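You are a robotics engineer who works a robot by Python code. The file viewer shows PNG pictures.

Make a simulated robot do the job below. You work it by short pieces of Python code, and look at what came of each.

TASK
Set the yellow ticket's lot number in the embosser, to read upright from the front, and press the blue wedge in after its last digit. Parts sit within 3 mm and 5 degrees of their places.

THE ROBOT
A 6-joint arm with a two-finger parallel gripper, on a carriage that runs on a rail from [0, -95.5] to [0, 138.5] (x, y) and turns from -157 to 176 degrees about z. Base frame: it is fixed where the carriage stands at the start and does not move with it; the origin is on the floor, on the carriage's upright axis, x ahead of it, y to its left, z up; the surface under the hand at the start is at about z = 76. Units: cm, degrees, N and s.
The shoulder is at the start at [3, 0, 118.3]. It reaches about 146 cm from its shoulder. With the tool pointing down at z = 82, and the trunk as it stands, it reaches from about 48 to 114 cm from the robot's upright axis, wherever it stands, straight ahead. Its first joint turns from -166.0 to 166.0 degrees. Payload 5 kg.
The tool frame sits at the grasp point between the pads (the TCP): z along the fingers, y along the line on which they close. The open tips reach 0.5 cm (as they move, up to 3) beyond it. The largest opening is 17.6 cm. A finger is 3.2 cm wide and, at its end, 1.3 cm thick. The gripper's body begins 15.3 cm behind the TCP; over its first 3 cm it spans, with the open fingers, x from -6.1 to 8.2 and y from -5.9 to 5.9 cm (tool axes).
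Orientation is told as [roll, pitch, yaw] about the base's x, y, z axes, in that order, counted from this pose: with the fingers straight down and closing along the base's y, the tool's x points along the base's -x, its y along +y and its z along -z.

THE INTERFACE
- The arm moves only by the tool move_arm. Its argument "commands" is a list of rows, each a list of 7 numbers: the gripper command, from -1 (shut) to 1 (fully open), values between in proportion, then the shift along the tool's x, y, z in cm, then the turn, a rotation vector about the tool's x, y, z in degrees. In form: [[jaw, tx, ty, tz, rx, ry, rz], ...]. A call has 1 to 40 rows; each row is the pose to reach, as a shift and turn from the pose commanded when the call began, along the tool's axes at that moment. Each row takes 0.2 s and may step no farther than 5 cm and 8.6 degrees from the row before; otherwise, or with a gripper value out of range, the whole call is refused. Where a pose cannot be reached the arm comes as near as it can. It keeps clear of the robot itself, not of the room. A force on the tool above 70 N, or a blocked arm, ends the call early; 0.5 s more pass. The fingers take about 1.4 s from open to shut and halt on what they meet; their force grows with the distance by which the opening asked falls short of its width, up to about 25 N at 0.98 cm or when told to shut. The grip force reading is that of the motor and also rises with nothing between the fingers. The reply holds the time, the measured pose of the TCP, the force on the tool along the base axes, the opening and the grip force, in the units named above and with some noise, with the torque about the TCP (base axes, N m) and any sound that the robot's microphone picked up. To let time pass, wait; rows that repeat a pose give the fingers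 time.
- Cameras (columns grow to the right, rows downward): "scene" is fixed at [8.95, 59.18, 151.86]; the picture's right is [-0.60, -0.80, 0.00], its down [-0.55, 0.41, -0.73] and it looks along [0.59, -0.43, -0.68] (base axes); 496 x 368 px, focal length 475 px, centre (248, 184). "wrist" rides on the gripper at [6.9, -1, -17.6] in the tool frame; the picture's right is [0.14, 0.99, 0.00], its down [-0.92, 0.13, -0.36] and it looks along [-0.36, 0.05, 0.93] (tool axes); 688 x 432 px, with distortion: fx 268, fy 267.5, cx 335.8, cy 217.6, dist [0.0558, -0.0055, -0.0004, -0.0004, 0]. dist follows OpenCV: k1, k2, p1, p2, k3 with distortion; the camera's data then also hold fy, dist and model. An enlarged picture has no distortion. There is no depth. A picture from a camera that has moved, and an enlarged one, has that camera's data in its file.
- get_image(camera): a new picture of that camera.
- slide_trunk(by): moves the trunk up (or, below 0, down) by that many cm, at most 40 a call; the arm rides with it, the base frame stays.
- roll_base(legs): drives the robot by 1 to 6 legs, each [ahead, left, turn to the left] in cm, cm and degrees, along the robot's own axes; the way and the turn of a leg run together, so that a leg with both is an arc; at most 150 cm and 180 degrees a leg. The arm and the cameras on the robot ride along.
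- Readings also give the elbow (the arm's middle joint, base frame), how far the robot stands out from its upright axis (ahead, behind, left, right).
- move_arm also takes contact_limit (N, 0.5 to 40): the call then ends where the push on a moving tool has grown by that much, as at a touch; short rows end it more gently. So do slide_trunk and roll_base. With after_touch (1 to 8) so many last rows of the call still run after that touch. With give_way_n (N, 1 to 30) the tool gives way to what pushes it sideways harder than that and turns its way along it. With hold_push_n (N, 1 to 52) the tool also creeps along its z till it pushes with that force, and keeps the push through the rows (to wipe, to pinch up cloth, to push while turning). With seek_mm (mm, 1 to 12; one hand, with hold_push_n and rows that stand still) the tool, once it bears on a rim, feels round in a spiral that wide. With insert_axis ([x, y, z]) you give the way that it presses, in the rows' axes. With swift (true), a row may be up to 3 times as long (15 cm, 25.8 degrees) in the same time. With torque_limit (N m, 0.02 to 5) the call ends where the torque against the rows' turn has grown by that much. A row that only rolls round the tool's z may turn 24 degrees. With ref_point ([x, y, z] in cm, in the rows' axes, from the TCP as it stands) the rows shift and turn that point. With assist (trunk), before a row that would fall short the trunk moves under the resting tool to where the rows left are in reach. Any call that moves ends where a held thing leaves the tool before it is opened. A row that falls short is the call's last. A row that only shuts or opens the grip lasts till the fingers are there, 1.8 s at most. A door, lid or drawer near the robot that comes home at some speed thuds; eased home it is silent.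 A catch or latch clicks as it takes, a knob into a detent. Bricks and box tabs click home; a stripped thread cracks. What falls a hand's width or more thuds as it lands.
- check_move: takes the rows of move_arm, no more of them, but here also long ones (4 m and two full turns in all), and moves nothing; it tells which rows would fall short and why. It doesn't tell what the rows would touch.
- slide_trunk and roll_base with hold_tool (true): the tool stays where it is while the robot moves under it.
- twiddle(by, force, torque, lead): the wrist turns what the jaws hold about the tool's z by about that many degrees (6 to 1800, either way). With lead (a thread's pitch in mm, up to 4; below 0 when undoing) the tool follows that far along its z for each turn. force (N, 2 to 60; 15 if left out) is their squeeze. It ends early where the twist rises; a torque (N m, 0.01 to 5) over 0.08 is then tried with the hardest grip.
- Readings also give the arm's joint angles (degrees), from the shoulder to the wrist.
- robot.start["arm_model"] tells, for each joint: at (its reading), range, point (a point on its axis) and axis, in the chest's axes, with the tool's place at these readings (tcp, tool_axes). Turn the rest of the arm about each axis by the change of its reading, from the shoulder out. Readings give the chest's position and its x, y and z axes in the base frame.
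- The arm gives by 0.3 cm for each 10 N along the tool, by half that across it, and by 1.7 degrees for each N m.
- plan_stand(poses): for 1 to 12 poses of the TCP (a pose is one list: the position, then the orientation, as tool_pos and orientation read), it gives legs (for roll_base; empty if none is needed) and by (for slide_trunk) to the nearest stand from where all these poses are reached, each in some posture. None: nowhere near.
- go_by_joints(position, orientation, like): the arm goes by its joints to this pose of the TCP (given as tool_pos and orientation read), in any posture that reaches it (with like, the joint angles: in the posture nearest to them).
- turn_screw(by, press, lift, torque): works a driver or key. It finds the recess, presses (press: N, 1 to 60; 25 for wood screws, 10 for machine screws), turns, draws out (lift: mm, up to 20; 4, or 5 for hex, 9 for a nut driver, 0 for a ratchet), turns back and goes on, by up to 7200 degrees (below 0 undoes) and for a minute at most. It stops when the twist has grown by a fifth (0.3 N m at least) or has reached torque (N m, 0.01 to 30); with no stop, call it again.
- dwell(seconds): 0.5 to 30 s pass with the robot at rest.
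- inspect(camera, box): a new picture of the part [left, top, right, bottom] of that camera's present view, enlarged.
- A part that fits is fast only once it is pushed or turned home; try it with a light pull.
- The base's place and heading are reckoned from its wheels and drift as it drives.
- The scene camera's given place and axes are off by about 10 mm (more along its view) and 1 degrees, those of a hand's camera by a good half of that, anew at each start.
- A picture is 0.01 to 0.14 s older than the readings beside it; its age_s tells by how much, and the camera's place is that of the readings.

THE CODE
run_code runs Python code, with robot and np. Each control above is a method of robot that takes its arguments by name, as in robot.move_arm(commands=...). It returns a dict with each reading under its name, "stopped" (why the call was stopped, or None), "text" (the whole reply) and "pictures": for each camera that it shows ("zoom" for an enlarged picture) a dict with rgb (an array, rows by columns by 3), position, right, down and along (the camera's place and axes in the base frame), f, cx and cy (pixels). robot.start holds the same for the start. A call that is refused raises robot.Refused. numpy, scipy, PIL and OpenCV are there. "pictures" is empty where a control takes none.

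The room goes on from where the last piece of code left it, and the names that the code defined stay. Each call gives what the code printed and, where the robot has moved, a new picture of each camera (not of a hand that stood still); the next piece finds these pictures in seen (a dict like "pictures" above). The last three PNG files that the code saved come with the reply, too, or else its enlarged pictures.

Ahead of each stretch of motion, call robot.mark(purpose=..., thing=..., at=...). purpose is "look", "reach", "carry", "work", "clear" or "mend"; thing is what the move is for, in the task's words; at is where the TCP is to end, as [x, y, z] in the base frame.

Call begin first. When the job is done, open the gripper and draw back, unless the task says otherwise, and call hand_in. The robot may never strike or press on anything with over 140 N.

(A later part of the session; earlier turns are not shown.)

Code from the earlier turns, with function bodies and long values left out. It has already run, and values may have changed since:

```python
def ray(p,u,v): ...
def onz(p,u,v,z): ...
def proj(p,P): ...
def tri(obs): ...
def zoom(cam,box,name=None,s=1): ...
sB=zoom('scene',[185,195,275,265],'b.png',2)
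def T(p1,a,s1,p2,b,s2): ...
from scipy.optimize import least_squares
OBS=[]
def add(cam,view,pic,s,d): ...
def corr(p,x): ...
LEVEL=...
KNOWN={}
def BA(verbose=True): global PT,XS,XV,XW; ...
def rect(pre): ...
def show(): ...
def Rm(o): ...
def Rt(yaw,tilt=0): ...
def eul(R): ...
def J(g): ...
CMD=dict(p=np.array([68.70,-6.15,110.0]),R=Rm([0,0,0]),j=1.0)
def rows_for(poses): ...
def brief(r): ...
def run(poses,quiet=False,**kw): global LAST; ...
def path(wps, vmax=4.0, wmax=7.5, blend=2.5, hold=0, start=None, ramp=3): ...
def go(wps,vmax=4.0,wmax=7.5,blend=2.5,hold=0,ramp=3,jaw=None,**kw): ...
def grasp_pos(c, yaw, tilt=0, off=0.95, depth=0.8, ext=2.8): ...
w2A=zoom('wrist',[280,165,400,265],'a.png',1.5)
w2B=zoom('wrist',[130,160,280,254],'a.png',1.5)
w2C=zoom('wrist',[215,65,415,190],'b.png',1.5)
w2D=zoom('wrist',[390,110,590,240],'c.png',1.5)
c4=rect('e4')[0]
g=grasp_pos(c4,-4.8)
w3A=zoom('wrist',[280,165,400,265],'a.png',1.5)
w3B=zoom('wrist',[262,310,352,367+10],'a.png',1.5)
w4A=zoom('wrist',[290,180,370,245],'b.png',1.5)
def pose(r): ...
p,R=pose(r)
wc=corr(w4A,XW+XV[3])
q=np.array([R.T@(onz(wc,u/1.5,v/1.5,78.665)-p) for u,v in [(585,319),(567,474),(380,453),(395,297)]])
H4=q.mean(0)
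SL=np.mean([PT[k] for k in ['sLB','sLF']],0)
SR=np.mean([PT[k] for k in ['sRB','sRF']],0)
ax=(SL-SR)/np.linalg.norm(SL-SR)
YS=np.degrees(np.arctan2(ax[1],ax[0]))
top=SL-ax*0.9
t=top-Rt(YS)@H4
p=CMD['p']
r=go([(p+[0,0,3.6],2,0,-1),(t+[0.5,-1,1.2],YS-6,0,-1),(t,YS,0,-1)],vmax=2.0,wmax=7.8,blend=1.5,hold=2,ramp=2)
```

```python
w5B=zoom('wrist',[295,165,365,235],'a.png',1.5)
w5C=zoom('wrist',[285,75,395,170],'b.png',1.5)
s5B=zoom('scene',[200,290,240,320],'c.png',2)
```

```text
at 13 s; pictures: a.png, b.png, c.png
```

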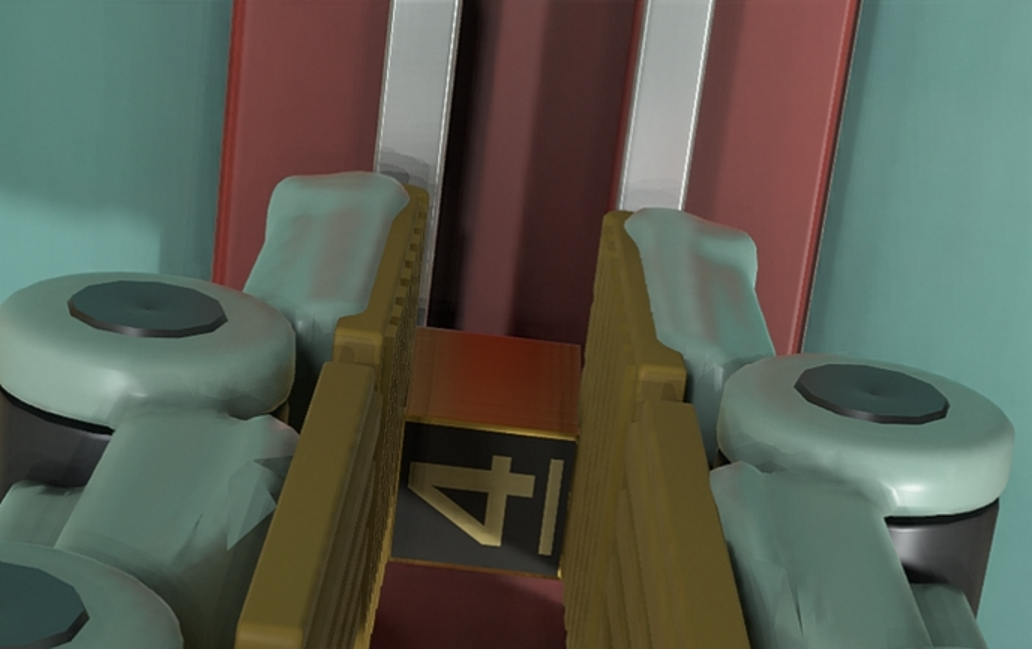

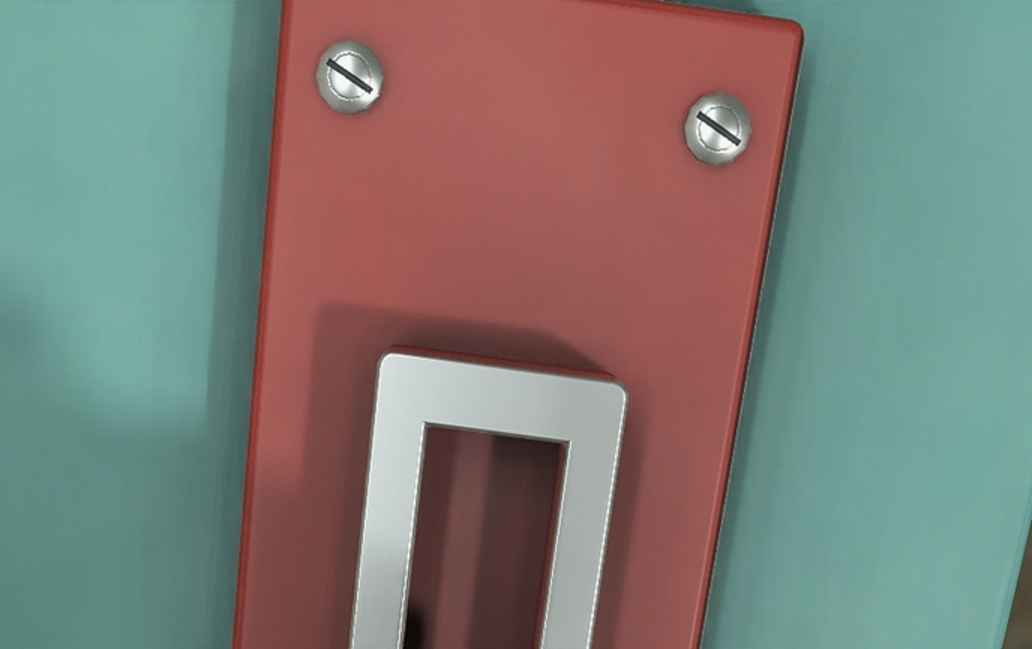

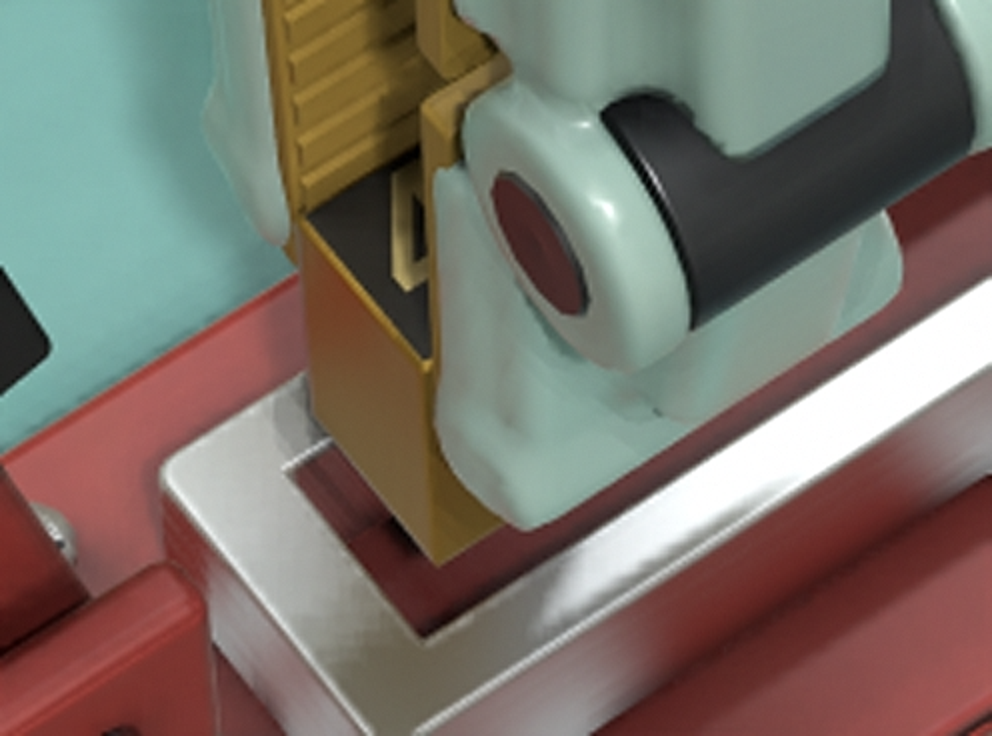

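```python
add('w',5,w5C,1.5,dict(cRB=(350,77),cRF=(717,129),sRB=(424,422),sRF=(571,440)))
add('w',5,w5B,1.5,dict(h4LB=(388,560),h4LF=(562,578)))
add('s',5,s5B,2,dict(h4LB=(301,214),h4LF=(429,368)))
BA();show()
p,R=pose(r)
wc=corr(w5B,XW+XV[5]); sc=corr(s5B,XS)
print('held top',PT['h4LB'],PT['h4LF'],R.T@(PT['h4LB']-p),R.T@(PT['h4LF']-p))
zt=PT['h4LB'][2]/2+PT['h4LF'][2]/2
print('top R',[onz(wc,u/1.5,v/1.5,zt) for u,v in [(405,417),(578,437)]])
print('bottom scene',[onz(sc,u/2,v/2,zt-2.4) for u,v in [(313,420),(439,569)]])
print('slot scene',[onz(sc,u/2,v/2,PT['sLB'][2]) for u,v in [(283,469),(425,645)]])
print('slot walls',[onz(wc,u/1.5,v/1.5,PT['sLB'][2]) for u,v in [(459,0),(441,195),(427,320),(642,0),(620,205)]])
print('bottom R',[onz(wc,u/1.5,v/1.5,zt-2.4) for u,v in [(416,326),(581,346)]])
```

```text
cost 72.38176667622875 XS [-0.234  0.501 -0.268  0.662  0.822  0.03 ] XW [ 0.626 -0.005 -0.95  -0.601  0.192  0.699] sdW [0.035 0.078 0.173 0.072 0.07  0.09 ] sdP [0.036 0.028 0.183]
view 0 [ 0.007  0.008 -0.002 -0.059  0.009 -0.048]
view 1 [ 0.022 -0.005 -0.014 -0.023  0.061  0.059]
view 2 [-0.028  0.107 -0.009 -0.057 -0.065 -0.033]
view 3 [ 0.004 -0.049  0.024  0.128  0.003  0.061]
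view 5 [-0.004 -0.018  0.001  0.034 -0.006 -0.024]
d4 (array([55.475, 32.753, 78.717]), np.float64(-94.7), np.float64(-3.9), np.float64(1.563), np.float64(1.361))
d7 (array([56.617, 19.162, 78.718]), np.float64(95.7), np.float64(-174.3), np.float64(1.575), np.float64(1.377))
d2 (array([55.438, 41.94 , 78.722]), np.float64(-72.7), np.float64(17.5), np.float64(1.557), np.float64(1.367))
d5 (array([74.282, 39.434, 78.713]), np.float64(-101.8), np.float64(-11.7), np.float64(1.579), np.float64(1.343))
w (array([69.726, 23.875, 79.194]), np.float64(-107.5), np.float64(-17.1), np.float64(1.27), np.float64(1.551))
sLB [49.472 35.968 78.737]
sRB [49.498 28.922 78.726]
sRF [47.755 28.906 78.721]
sLF [47.739 35.972 78.731]
cRB [50.83  25.253 77.402]
post [50.186 12.848 96.442]
rL [63.613 39.477 77.965]
held top [49.522 35.677 81.577] [47.962 35.663 81.558] [-1.677 -0.718  1.93 ] [-1.663  0.841  1.955]
top R [array([49.512, 34.32 , 81.568]), array([47.999, 34.317, 81.568])]
bottom scene [array([49.431, 35.749, 79.168]), array([47.885, 35.717, 79.168])]
slot scene [array([49.466, 36.007, 78.737]), array([47.669, 36.003, 78.737])]
slot walls [array([49.476, 31.215, 78.737]), array([49.437, 33.086, 78.737]), array([49.435, 34.348, 78.737]), array([47.792, 31.   , 78.737]), array([47.727, 32.968, 78.737])]
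bottom R [array([49.53 , 34.279, 79.168]), array([47.938, 34.282, 79.168])]
at 13 s; pictures: none, as the robot has not moved
```

```python
def line(pts,step=0.3,hold=0,jaw=None,R=None):
    P=[];p=CMD['p'];j=CMD['j'] if jaw is None else jaw;R=CMD['R'] if R is None else R
    for q in pts:
        q=np.array(q,float);n=max(1,int(np.ceil(np.linalg.norm(q-p)/step)))
        P+=[(p+(q-p)*(i+1)/n,R,j) for i in range(n)];p=q
    return P+[P[-1]]*hold
p=CMD['p']
r=run(line([p+[-0.135,0.05,-0.1],p+[-0.135,0.05,-0.7],p+[-0.135,0.05,-1.65]],step=0.3,hold=2),contact_limit=4)
w6A=zoom('wrist',[295,165,365,235],'a.png',1.5)
s6A=zoom('scene',[195,285,255,330],'b.png',2)
```

```text
{'stopped': None, 'time_s': 14.7, 'tool_pos': [48.75, 34.16, 81.8], 'orientation': [0.2, 0.0, 90.0], 'wrist_force': [-0.5, 1.0, -0.6], 'torque': [0.02, -0.03, -0.02], 'finger_gap': 1.62, 'grip_force': 24.0, 'joint angles': [-36.6, 44.4, 0.0, 130.7, 1.4, 5.0, -54.8]}
at 15 s; pictures: scene, wrist, a.png, b.png
```

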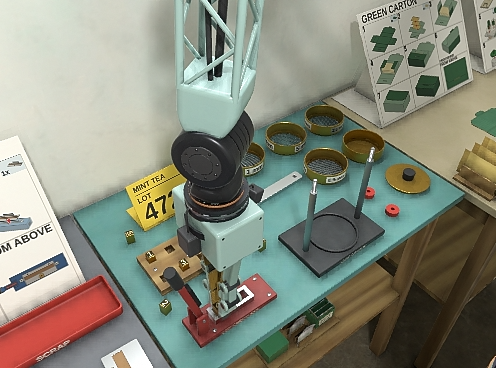

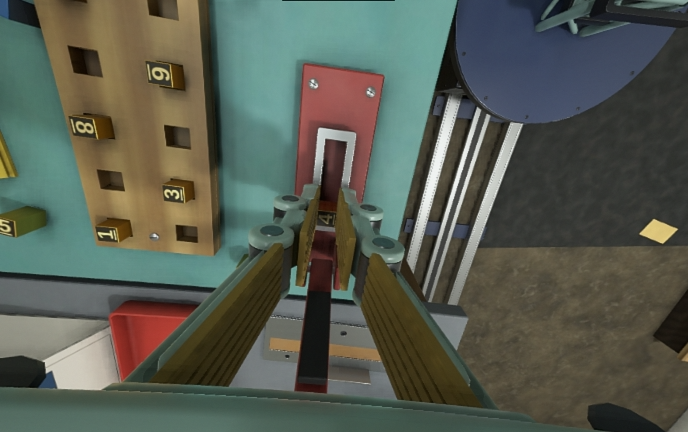

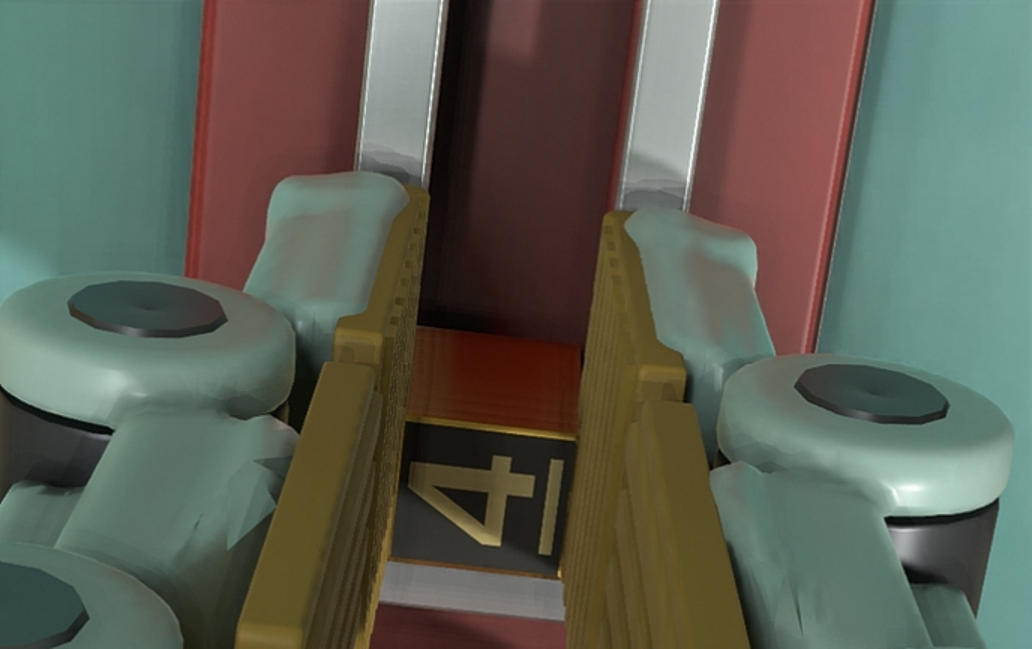

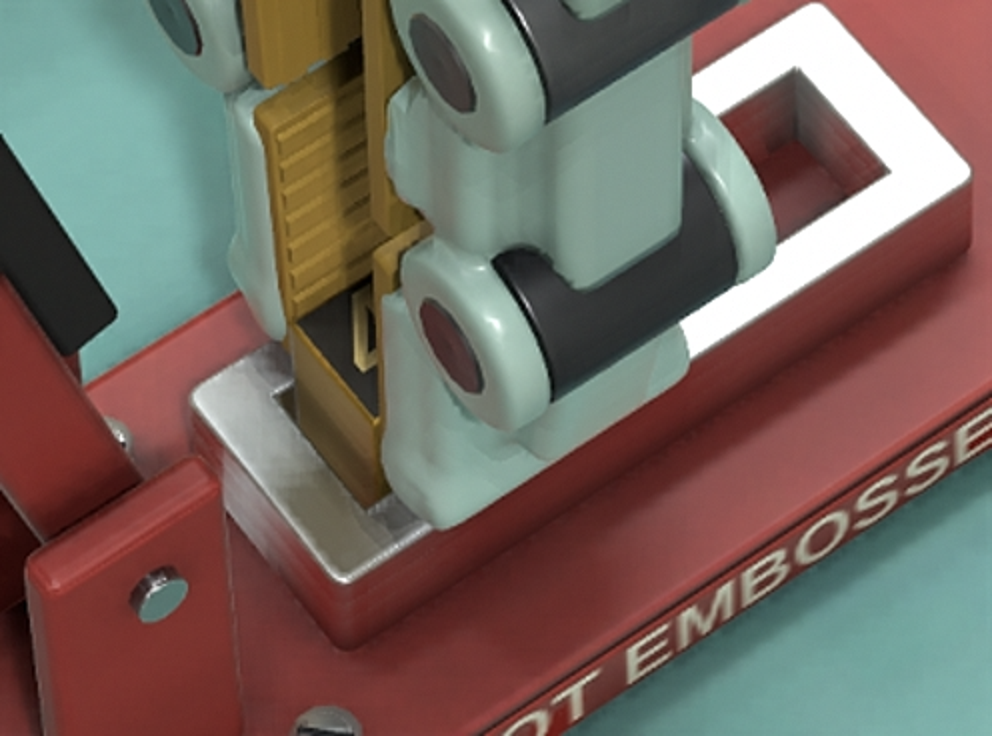

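```python
p=CMD['p'].copy();print(p)
r=run(line([p+[0,0.15,-0.03],p+[0,0.15,-0.35]],step=0.06,hold=2),contact_limit=3)
w7A=zoom('wrist',[295,165,365,235],'a.png',1.5)
s7A=zoom('scene',[195,285,255,330],'b.png',2)
```

```text
[48.73  34.091 81.916]
time_s: 16.4
tool_pos: [48.55, 34.27, 81.87]
orientation: [0.2, 0.0, 90.0]
wrist_force: [0.2, -0.6, 1.1]
torque: [0.04, -0.04, -0.04]
finger_gap: 1.62
grip_force: 24.5
joint angles: [-36.8, 44.4, 0.0, 130.6, 1.4, 5.1, -54.7]
elbow: [41.78, 29.08, 161.59]
joints allow a turn about the tool's z of: [230.0, -120.0]
trunk travel left (down, up): [-15.0, 20.0]
robot x, y, heading: [0.03, 0.23, 0.0]
stands out: [55.3, 24.7, 161.6, 118.5]
chest position: [0.06, 0.03, 118.31]
chest axes: [[1.0, 0.0, 0.0], [0.0, 1.0, 0.0], [0.0, 0.0, 1.0]]
stopped in row 6: the force on the tool changed by as much as was asked; the commanded pose now lies on the row's line, as far along as the tool got
at 16 s; pictures: scene, wrist, a.png, b.png
```

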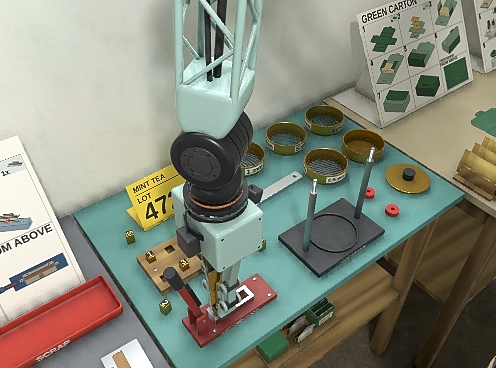

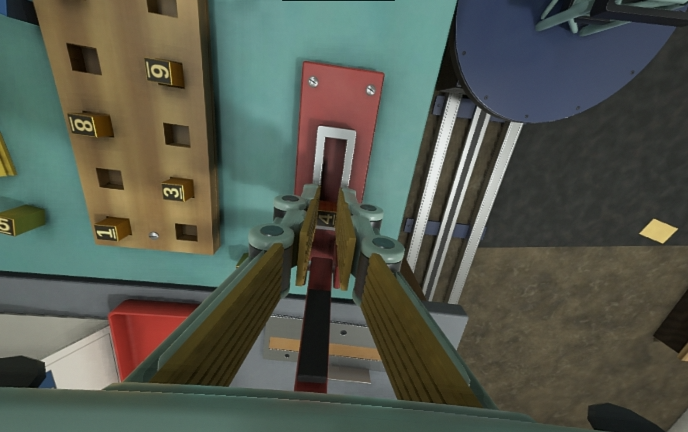

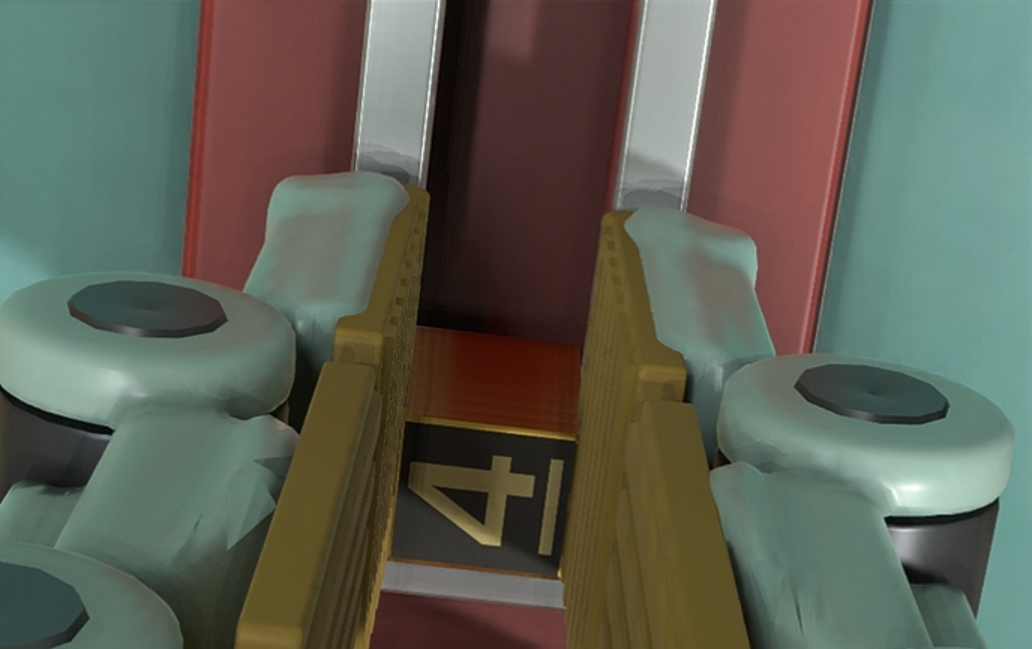

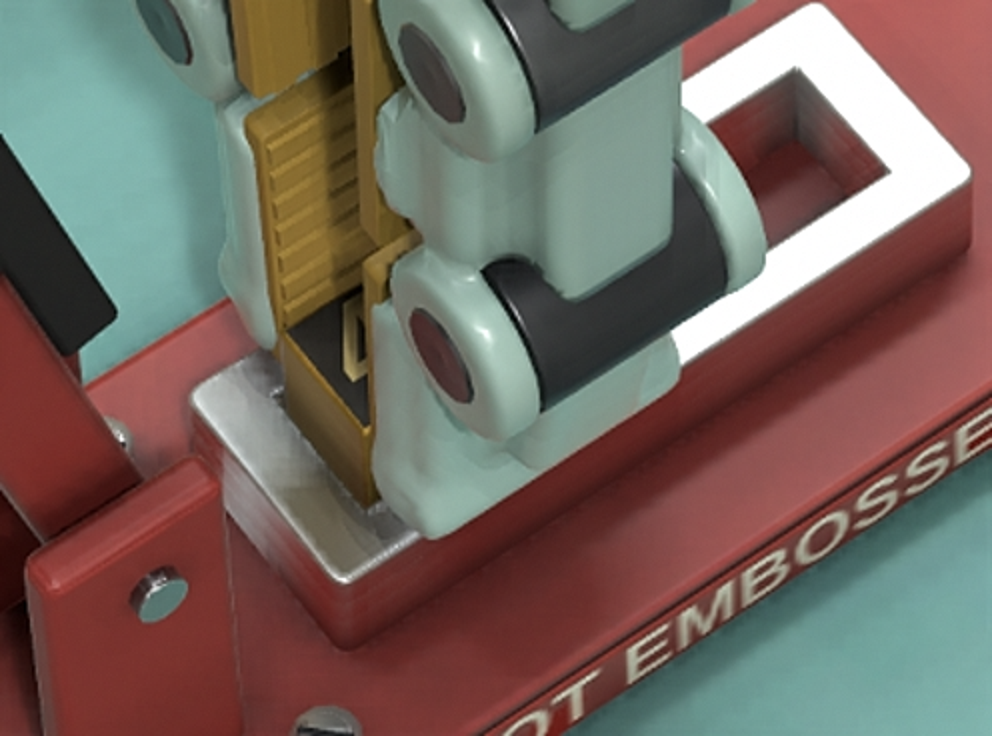

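```python
CMD['p']=np.array([48.73,34.24,81.80])
robot.mark(purpose='clear',thing='digit 4',at=[48.73,34.24,84.5])
r=run([(CMD['p'],CMD['R'],J(3.0))])
c7=rect('d7')[0]; g=grasp_pos(c7,185.7,off=1.0,depth=0.75); print(g)
p=CMD['p']
P,e=path([(p+[0,0,2.2],YS,0,J(3.2)),(p+[1.5,-2.5,4.0],YS+14,0,J(3.4)),(g+[-0.3,0.5,4.0],180,0,J(3.4)),(g+[0,0,2.2],185.7,0,J(3.4))],vmax=2.0,wmax=7.8,blend=1.0,hold=1,ramp=2)
print(len(P),robot.check_move(commands=rows_for(P))['text'])
robot.mark(purpose='reach',thing='digit 7',at=list(map(float,g)))
r=run(P);CMD['yaw']=185.7
w8A=zoom('wrist',[280,165,400,265],'a.png',1.5)
s8A=zoom('scene',[195,275,265,327],'b.png',2)
```

```text
{'stopped': None, 'time_s': 16.9, 'tool_pos': [48.55, 34.27, 81.87], 'orientation': [0.1, 0.0, 90.0], 'wrist_force': [-0.7, 0.0, 0.7], 'torque': [0.0, 0.0, 0.02], 'finger_gap': 3.0, 'grip_force': 0.0, 'joint angles': [-36.8, 44.4, 0.0, 130.7, 1.4, 5.0, -54.7]}
[57.612 19.261 80.768]
17 every row is in reach
{'stopped': None, 'time_s': 20.6, 'tool_pos': [57.7, 19.16, 82.94], 'orientation': [0.0, 0.2, -174.3], 'wrist_force': [0.1, 0.7, -0.3], 'torque': [0.01, -0.05, 0.02], 'finger_gap': 3.33, 'grip_force': 0.0, 'joint angles': [-19.5, 43.4, 0.0, 129.9, -0.4, 6.5, -165.8]}
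at 21 s; pictures: scene, wrist, a.png, b.png
```

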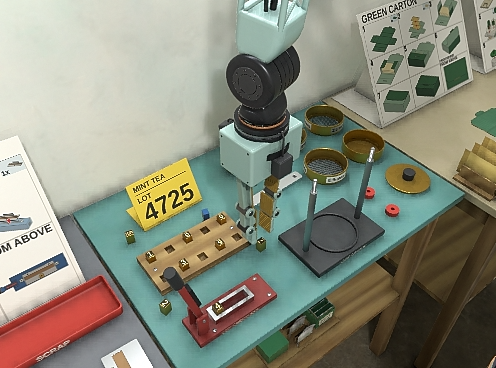

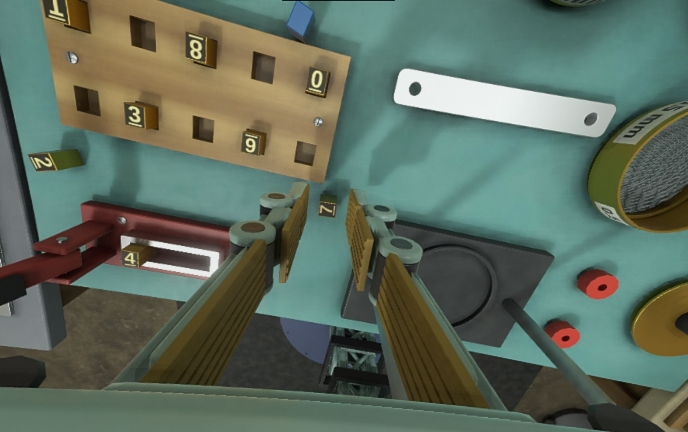

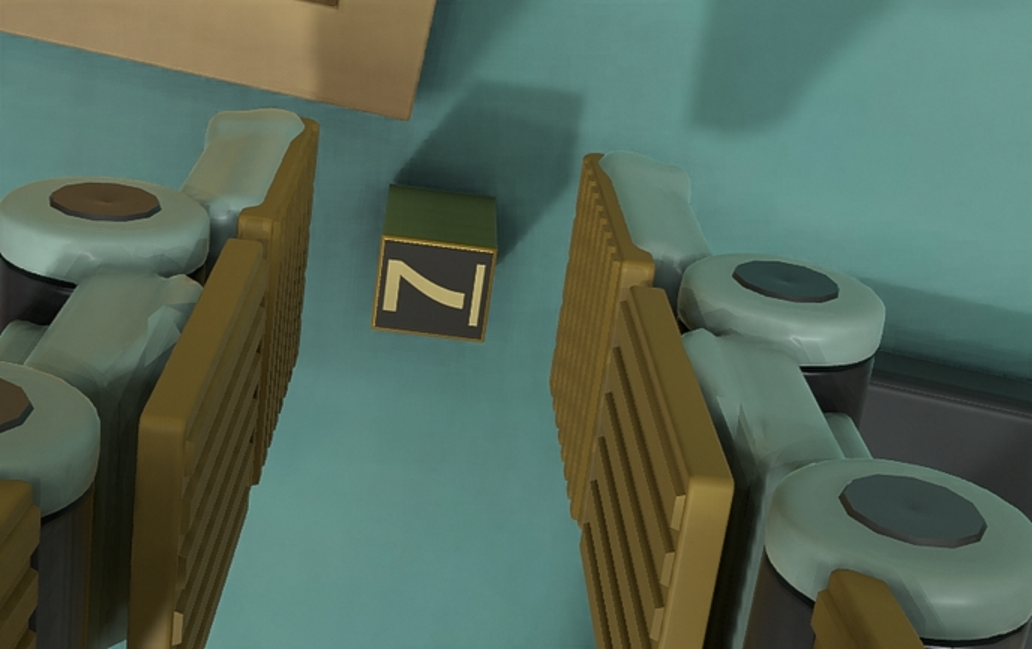

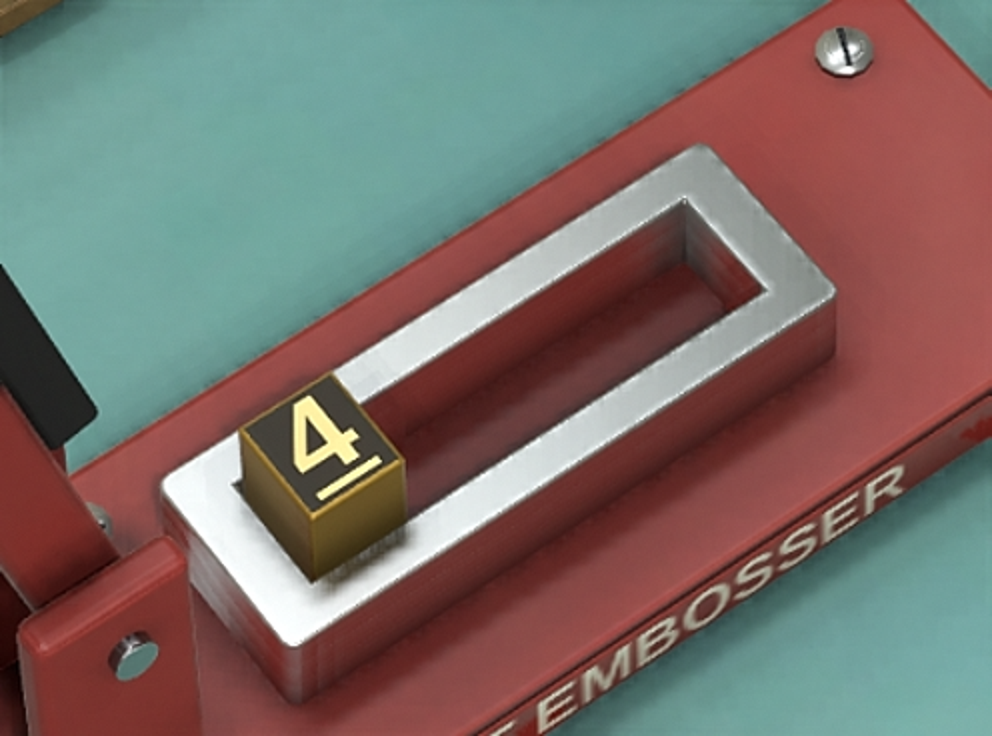

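```python
w8B=zoom('wrist',[105,215,235,297],'a.png',1.5)
w8C=zoom('wrist',[255,0,365,110],'b.png',1.5)
add('w',8,w8A,1.5,dict(d7a=(484,342),d7b=(497,249),d7c=(382,236),d7d=(372,328)))
p,R=pose(r)
wc=corr(w8A,XW)
q=np.array([R.T@(onz(wc,u/1.5,v/1.5,78.72)-p) for u,v in [(484,342),(497,249),(382,236),(372,328)]]);print(q,q.mean(0))
print(np.degrees(np.arctan2((q[0]+q[1]-q[2]-q[3])[0],(q[0]+q[1]-q[2]-q[3])[1])))
sc=corr(s8A,XS)
for z in (79.7,79.8):print([onz(sc,u/2,v/2,z)[:2] for u,v in [(313,513),(239,428),(331,372),(406,458)]])
print([onz(sc,u/2,v/2,78.73)[:2] for u,v in [(231,484),(312,583),(685,197),(768,291)]])
```

```text
[[-1.771  0.821  4.214]
 [-0.388  0.824  4.219]
 [-0.399 -0.759  4.219]
 [-1.758 -0.756  4.214]] [-1.079  0.032  4.216]
-0.036069642738395614
[array([47.978, 35.758]), array([49.521, 35.81 ]), array([49.505, 34.44 ]), array([47.932, 34.402])]
[array([47.923, 35.792]), array([49.464, 35.843]), array([49.448, 34.475]), array([47.877, 34.437])]
[array([49.461, 36.019]), array([47.701, 36.004]), array([49.489, 28.941]), array([47.707, 28.949])]
at 21 s; pictures: a.png, b.png
```

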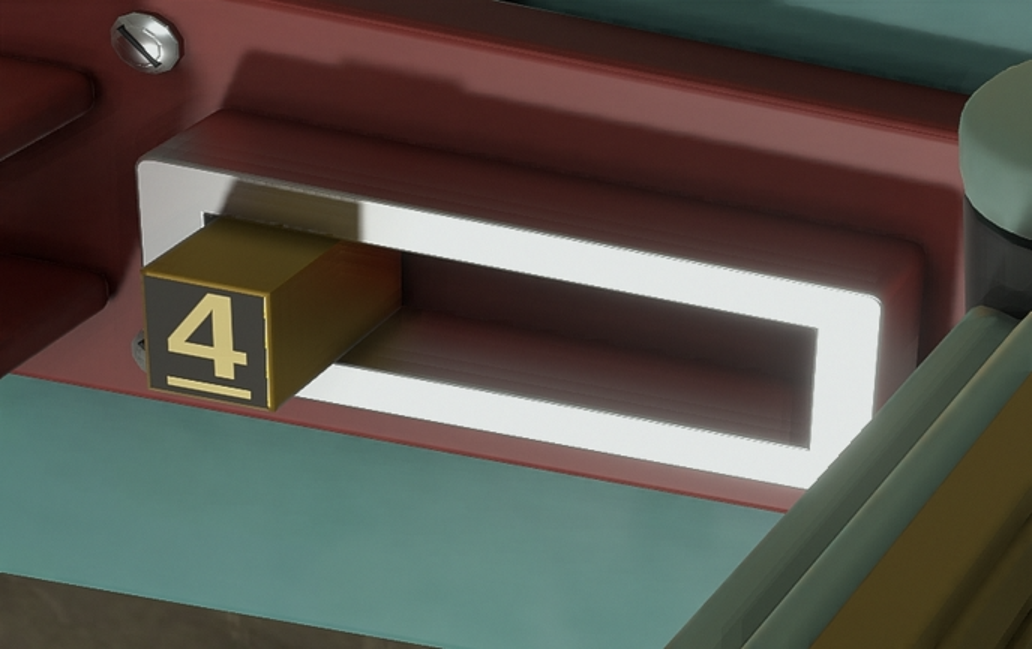

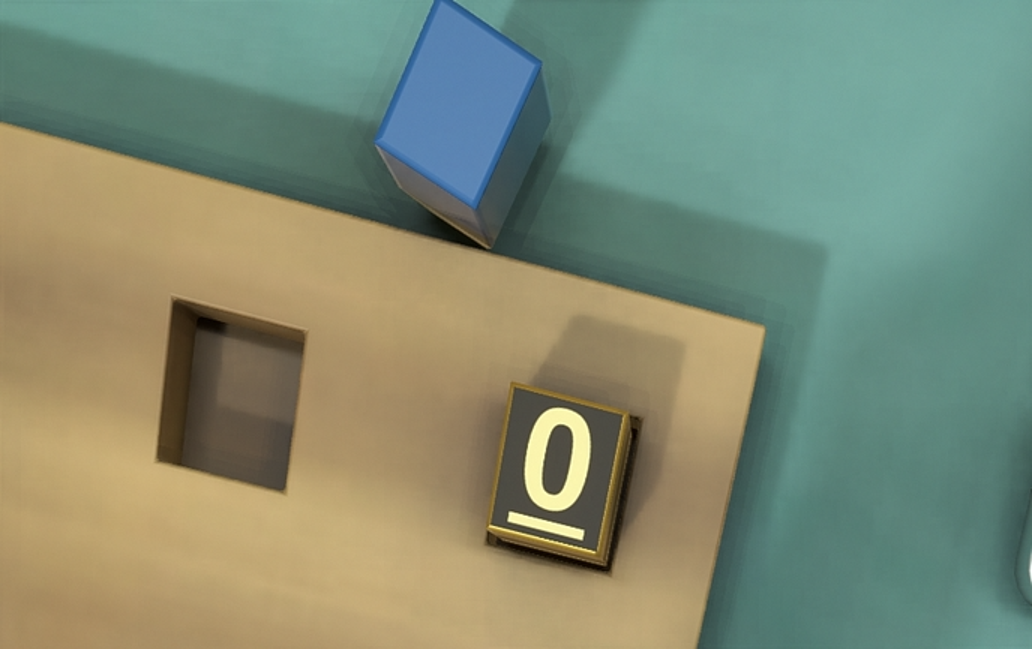

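```python
add('w',8,w8B,1.5,dict(sLB=(203,212),sRB=(818,328),sRF=(810,449),p4b=(143,271),p4c=(271,292),p4d=(275,411),p4a=(149,389)))
add('s',8,s8A,2,dict(p4a=(313,513),p4b=(239,428),p4c=(331,372),p4d=(406,458)))
add('w',8,w8C,1.5,dict(wa=(375,145),wc=(542,62),wd=(475,208),z0a=(488,531),z0b=(513,382),z0c=(630,411),z0d=(602,563),wbd=(489,249),wba=(398,186),wbc=(551,118)))
add('w',3,w3B,1.5,dict(z0a=(337,191),z0b=(341,315),z0c=(197,312),z0d=(192,187)))
add('s',0,sB,2,dict(z0a=(391,264),z0b=(354,220),z0c=(412,191),z0d=(457,235)))
LEVEL.append(['p4a','p4b','p4c','p4d'])
import inspect as _i
def BA(verbose=True):
    global XS,XW,PT,XV
    from collections import Counter
    from scipy.sparse import lil_matrix
    c=Counter(o[5] for o in OBS); names=[n for n in c if c[n]>=2 or n in KNOWN]
    obs=[o for o in OBS if o[5] in names]
    views=sorted({o[1] for o in obs if o[0]=='w'})
    P0=[PT[n] if n in PT else tri([(o[2],o[3],o[4]) for o in obs if o[5]==n])[0] for n in names]
    nv=len(views)
    def f(x):
        xs,xw=x[:6],x[6:12];xv=x[12:12+6*nv].reshape(-1,6);P=x[12+6*nv:].reshape(-1,3);D=dict(zip(names,P))
        r=[xs/np.array([.7,.7,1.2,.8,.8,.8]),xw/np.array([.4,.4,.6,.5,.5,.5]),(xv/np.array([.07,.07,.07,.08,.08,.08])).ravel()]
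        cache={}
        for cam,v,p,u,w,n in obs:
            key=(cam,v,p['f'],p['cx'],p['cy'])
            if key not in cache: cache[key]=corr(p,xs if cam=='s' else xw+xv[views.index(v)])
            r.append((proj(cache[key],D[n])-[u,w])/0.8)
        for L in LEVEL:
            z=np.array([D[n][2] for n in L if n in D])
            if len(z)>1: r.append((z-z.mean())/0.02)
        for n,(Q,s) in KNOWN.items():
            if n in D: r.append((D[n]-Q)/s)
        return np.concatenate(r)
    x0=np.concatenate([XS,XW]+[XV.get(v,np.zeros(6)) for v in views]+[np.ravel(P0)])
    s=least_squares(f,x0,loss='soft_l1',f_scale=2.0,max_nfev=12)
    XS,XW=s.x[:6],s.x[6:12];XV=dict(zip(views,s.x[12:12+6*nv].reshape(-1,6)));PT=dict(zip(names,s.x[12+6*nv:].reshape(-1,3)))
    if verbose:
        print('cost',s.cost,'XS',XS,'XW',XW)
        for v in XV: print('view',v,XV[v])
        for cam,v,p,u,w,n in obs:
            e=proj(corr(p,XS if cam=='s' else XW+XV[v]),PT[n])-[u,w]
            if np.abs(e).max()>2: print('  res',cam,v,n,e)
BA();show();print('p4',rect('p4'),'z0',rect('z0'))
wc=corr(w8C,XW+XV[8]);print('wedge foot',[onz(wc,u/1.5,v/1.5,PT['b4a'][2]) for u,v in [(489,249),(398,186),(551,118)]],[PT[k] for k in ['wd','wa','wc']])
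p=CMD['p']
g=p+[-0.06,0,-2.2]
robot.mark(purpose='reach',thing='digit 7',at=list(map(float,g)))
P,e=path([(g,185.7,0,J(3.3))],vmax=1.2,hold=1,ramp=2)
r=run(P+[(g,CMD['R'],-1.0)])
w9A=zoom('wrist',[290,180,370,245],'b.png',1.5)
s9A=zoom('scene',[230,215,290,260],'c.png',2)
```

```text
cost 872.0997361342938 XS [-0.235  0.505 -0.236  0.618  0.8    0.088] XW [ 0.618 -0.044 -0.879 -0.648  0.222  0.722]
view 0 [ 0.063 -0.008  0.001 -0.05  -0.003 -0.051]
view 1 [ 0.05   0.    -0.016 -0.025  0.093  0.075]
view 2 [ 0.009  0.13  -0.018 -0.036 -0.036 -0.017]
view 3 [ 0.04  -0.057  0.086  0.103  0.035  0.086]
view 5 [-0.026  0.013  0.016  0.01  -0.015 -0.038]
view 8 [-0.133 -0.066 -0.014 -0.02  -0.036 -0.027]
  res w 0 wc [-2.72   2.179]
  res s 0 d7d [-0.213 -2.125]
  res w 0 d7a [ 2.199 -2.287]
  res w 0 d7d [ 2.107 -1.615]
  res s 0 b7d [-1.013 -2.189]
  res w 8 d7a [  3.808 -58.275]
  res w 8 d7b [-10.398  62.742]
  res w 8 d7c [-8.86  62.967]
  res w 8 d7d [  2.97 -58.47]
  res w 8 sRB [-2.374  0.865]
  res w 8 sRF [-2.108  1.17 ]
  res w 8 p4b [-3.174 -0.24 ]
  res w 8 p4c [-2.314 -0.163]
  res w 8 p4d [-2.457  0.175]
  res w 8 p4a [-2.238  0.033]
  res s 8 p4a [-1.188  9.673]
  res s 8 p4b [-0.613  8.169]
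  res s 8 p4c [-0.588  5.693]
  res s 8 p4d [-1.032  7.455]
  res w 8 z0a [-1.218 -2.495]
  res w 8 z0d [-2.525 -1.922]
  res s 0 z0a [4.112 1.528]
d4 (array([55.482, 32.804, 78.677]), np.float64(-94.7), np.float64(-3.9), np.float64(1.563), np.float64(1.36))
d7 (array([56.612, 19.233, 78.674]), np.float64(95.6), np.float64(-172.5), np.float64(1.572), np.float64(1.344))
d2 (array([55.449, 41.984, 78.686]), np.float64(-72.8), np.float64(17.4), np.float64(1.556), np.float64(1.366))
d5 (array([74.281, 39.476, 78.683]), np.float64(-101.8), np.float64(-11.8), np.float64(1.579), np.float64(1.343))
w (array([69.766, 23.922, 79.075]), np.float64(-105.2), np.float64(-17.0), np.float64(1.261), np.float64(1.56))
sLB [49.497 36.043 78.645]
sRB [49.515 28.976 78.615]
sRF [47.771 28.963 78.619]
sLF [47.752 36.031 78.652]
cRB [50.839 25.313 77.351]
post [50.188 12.891 96.403]
rL [63.618 39.521 77.931]
p4 (array([48.548, 35.328, 79.7  ]), np.float64(-89.0), np.float64(0.2), np.float64(1.4), np.float64(1.589)) z0 (array([66.447, 22.097, 79.142]), np.float64(-91.0), np.float64(-0.2), np.float64(1.395), np.float64(1.641))
wedge foot [array([68.96 , 23.664, 76.266]), array([69.374, 24.917, 76.266]), array([70.525, 23.168, 76.266])] [array([68.844, 23.547, 79.063]), array([69.197, 24.754, 79.064]), array([70.358, 23.08 , 79.069])]
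{'stopped': None, 'time_s': 22.7, 'tool_pos': [57.6, 19.29, 80.69], 'orientation': [0.0, 0.3, -174.4], 'wrist_force': [0.2, -0.2, 0.1], 'torque': [-0.01, 0.03, 0.0], 'finger_gap': 1.59, 'grip_force': 24.2, 'joint angles': [-19.5, 45.6, 0.0, 129.9, -1.0, 4.3, -165.1]}
at 23 s; pictures: scene, wrist, b.png, c.png
```

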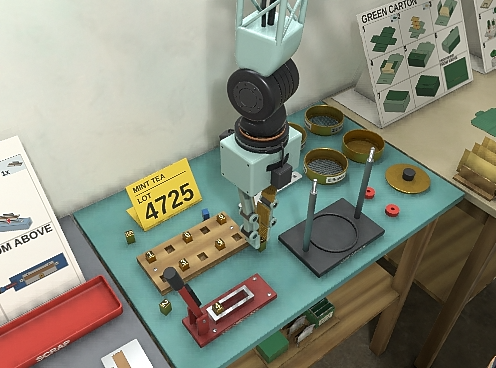

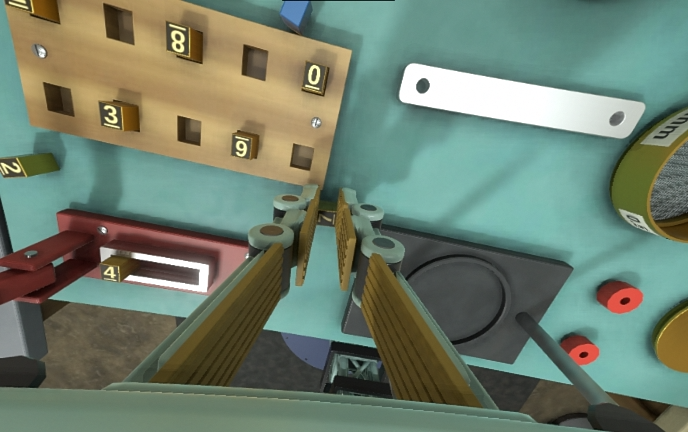

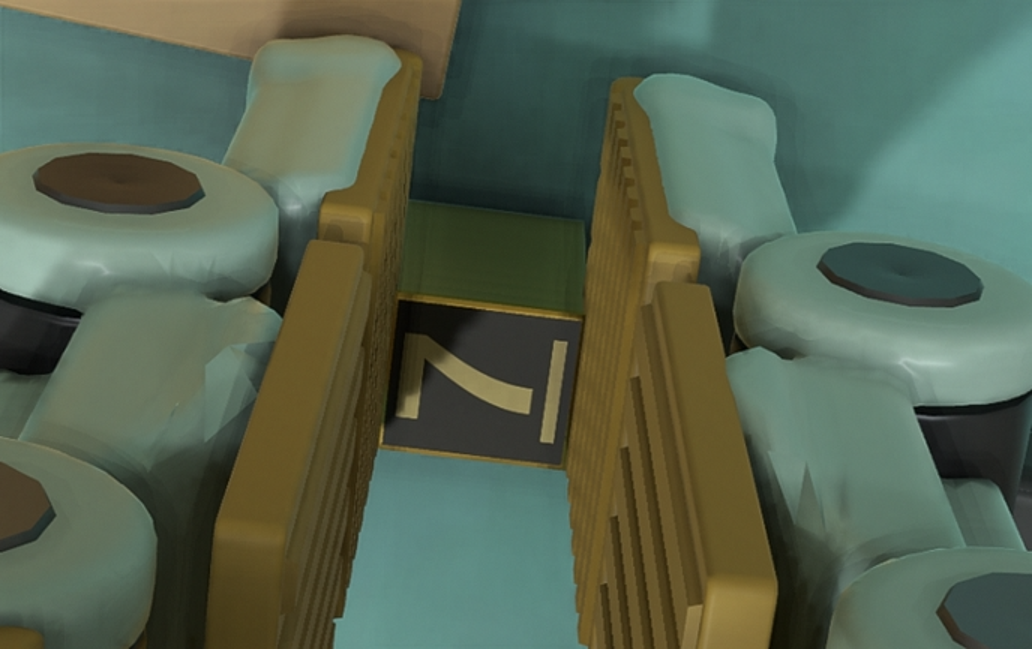

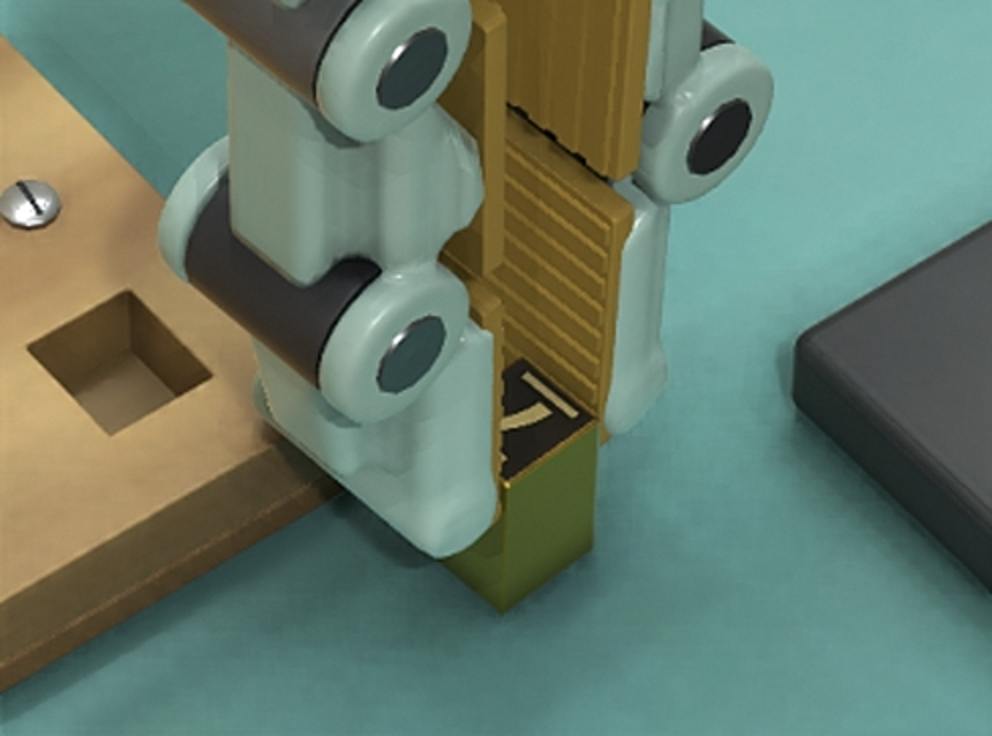

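```python
OBS[:]=[o for o in OBS if not((o[1]==8 and o[5].startswith('d7')) or (o[0]=='s' and o[5]=='z0a'))]
add('w',8,w8A,1.5,dict(d7b=(484,342),d7a=(497,249),d7d=(382,236),d7c=(372,328)))
BA();show();print('p4',rect('p4'),'z0',rect('z0'))
w9B=zoom('wrist',[80,225,220,313],'a.png',1.5)
s9B=zoom('scene',[205,295,235,318],'b.png',2)
```

```text
cost 79.43824424721298 XS [-0.194  0.536 -0.255  0.684  0.806  0.052] XW [ 0.58  -0.045 -0.902 -0.658  0.185  0.701]
view 0 [ 0.018  0.017 -0.028 -0.05   0.003 -0.044]
view 1 [ 0.051  0.018 -0.012 -0.019  0.042  0.061]
view 2 [-0.018  0.149 -0.007 -0.024 -0.049 -0.021]
view 3 [ 0.016 -0.054  0.055  0.058  0.005  0.077]
view 5 [ 0.013 -0.056 -0.002  0.043  0.006 -0.025]
view 8 [-0.049 -0.035 -0.012 -0.019 -0.004 -0.023]
d4 (array([55.507, 32.723, 78.665]), np.float64(-94.7), np.float64(-3.9), np.float64(1.564), np.float64(1.361))
d7 (array([56.648, 19.128, 78.668]), np.float64(95.7), np.float64(-174.3), np.float64(1.577), np.float64(1.377))
d2 (array([55.472, 41.913, 78.67 ]), np.float64(-72.7), np.float64(17.5), np.float64(1.558), np.float64(1.368))
d5 (array([74.328, 39.407, 78.666]), np.float64(-101.8), np.float64(-11.7), np.float64(1.58), np.float64(1.344))
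w (array([69.758, 23.84 , 79.158]), np.float64(-106.4), np.float64(-16.9), np.float64(1.258), np.float64(1.578))
sLB [49.509 35.953 78.677]
sRB [49.529 28.888 78.659]
sRF [47.786 28.876 78.656]
sLF [47.77  35.945 78.668]
cRB [50.861 25.222 77.344]
post [50.201 12.81  96.399]
rL [63.65  39.448 77.919]
p4 (array([48.641, 35.145, 79.868]), np.float64(-89.9), np.float64(0.6), np.float64(1.371), np.float64(1.567)) z0 (array([66.404, 22.027, 79.275]), np.float64(-90.4), np.float64(-0.2), np.float64(1.387), np.float64(1.638))
at 23 s; pictures: a.png, b.png
```

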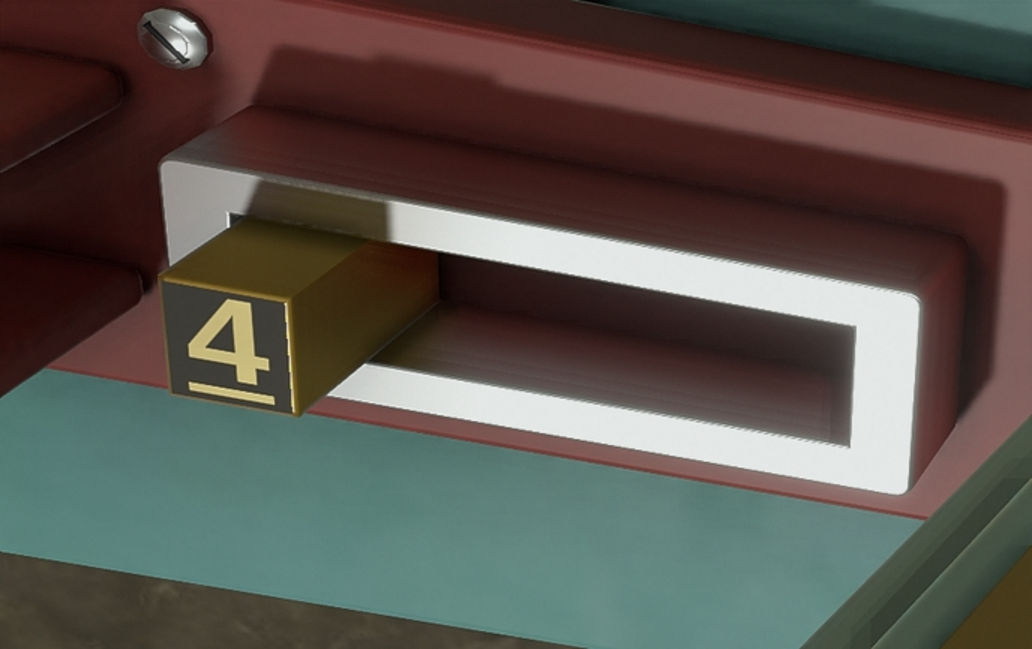

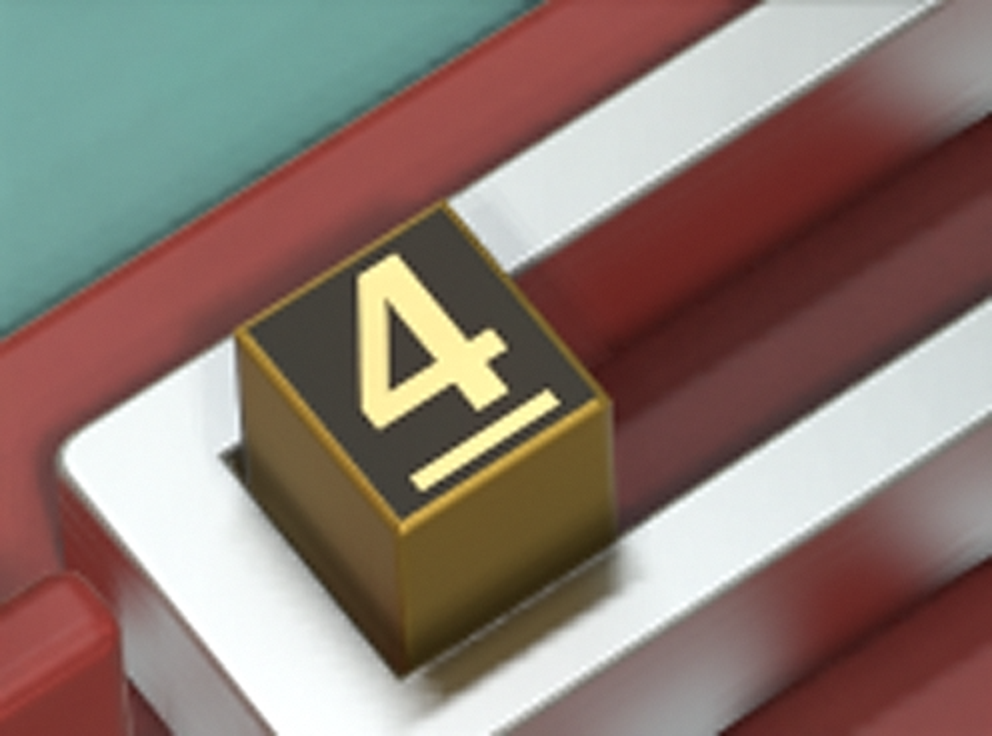

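```python
def held(pic,r,uv,ztop,s=1.5):
    p,R=pose(r); wc=corr(pic,XW)
    q=np.array([R.T@(onz(wc,u/s,v/s,ztop)-p) for u,v in uv]); return q
q=held(w9A,r,[(585,315),(567,468),(381,448),(396,293)],78.667);print(q,q.mean(0));H7=q.mean(0)
SL=np.mean([PT[k] for k in ['sLB','sLF']],0);SR=np.mean([PT[k] for k in ['sRB','sRF']],0)
ax=(SL-SR)/np.linalg.norm(SL-SR);print(SL,SR,np.degrees(np.arctan2(ax[1],ax[0])))
# commanded pose that had the 4 well centred: TCP (48.73,34.24), 4 centre at y 35.145
t=np.array([48.73,34.24-1.4-0.22+(H7[0]+1.0),81.80+1.2+1.2+0.4]);print(t)
robot.mark(purpose='carry',thing='digit 7',at=[float(t[0]),float(t[1]+0.25),81.85])
p=CMD['p']
r=go([(p+[0,0,4.2],180,0,-1),(t+[0.4,-1.2,0.9],YS+7,0,-1),(t,YS,0,-1)],vmax=2.0,wmax=7.8,blend=1.5,hold=2,ramp=2)
w10A=zoom('wrist',[295,165,365,235],'a.png',1.5)
s10A=zoom('scene',[200,280,254,320],'b.png',2)
w10B=zoom('wrist',[285,85,395,190],'c.png',1.5)
```

```text
[[-0.303  0.856  2.021]
 [-1.671  0.884  2.014]
 [-1.684 -0.672  2.014]
 [-0.307 -0.691  2.021]] [-0.991  0.095  2.018]
[48.64  35.949 78.673] [48.658 28.882 78.658] 90.14795011178896
[48.73  32.629 84.6  ]
{'stopped': None, 'time_s': 26.5, 'tool_pos': [48.69, 32.58, 84.71], 'orientation': [-0.1, -0.2, 90.6], 'wrist_force': [0.1, -0.1, 0.0], 'torque': [-0.01, 0.0, -0.02], 'finger_gap': 1.59, 'grip_force': 24.9, 'joint angles': [-35.4, 41.2, 0.0, 132.2, 1.6, 6.5, -56.7]}
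at 27 s; pictures: scene, wrist, a.png, b.png, c.png
```

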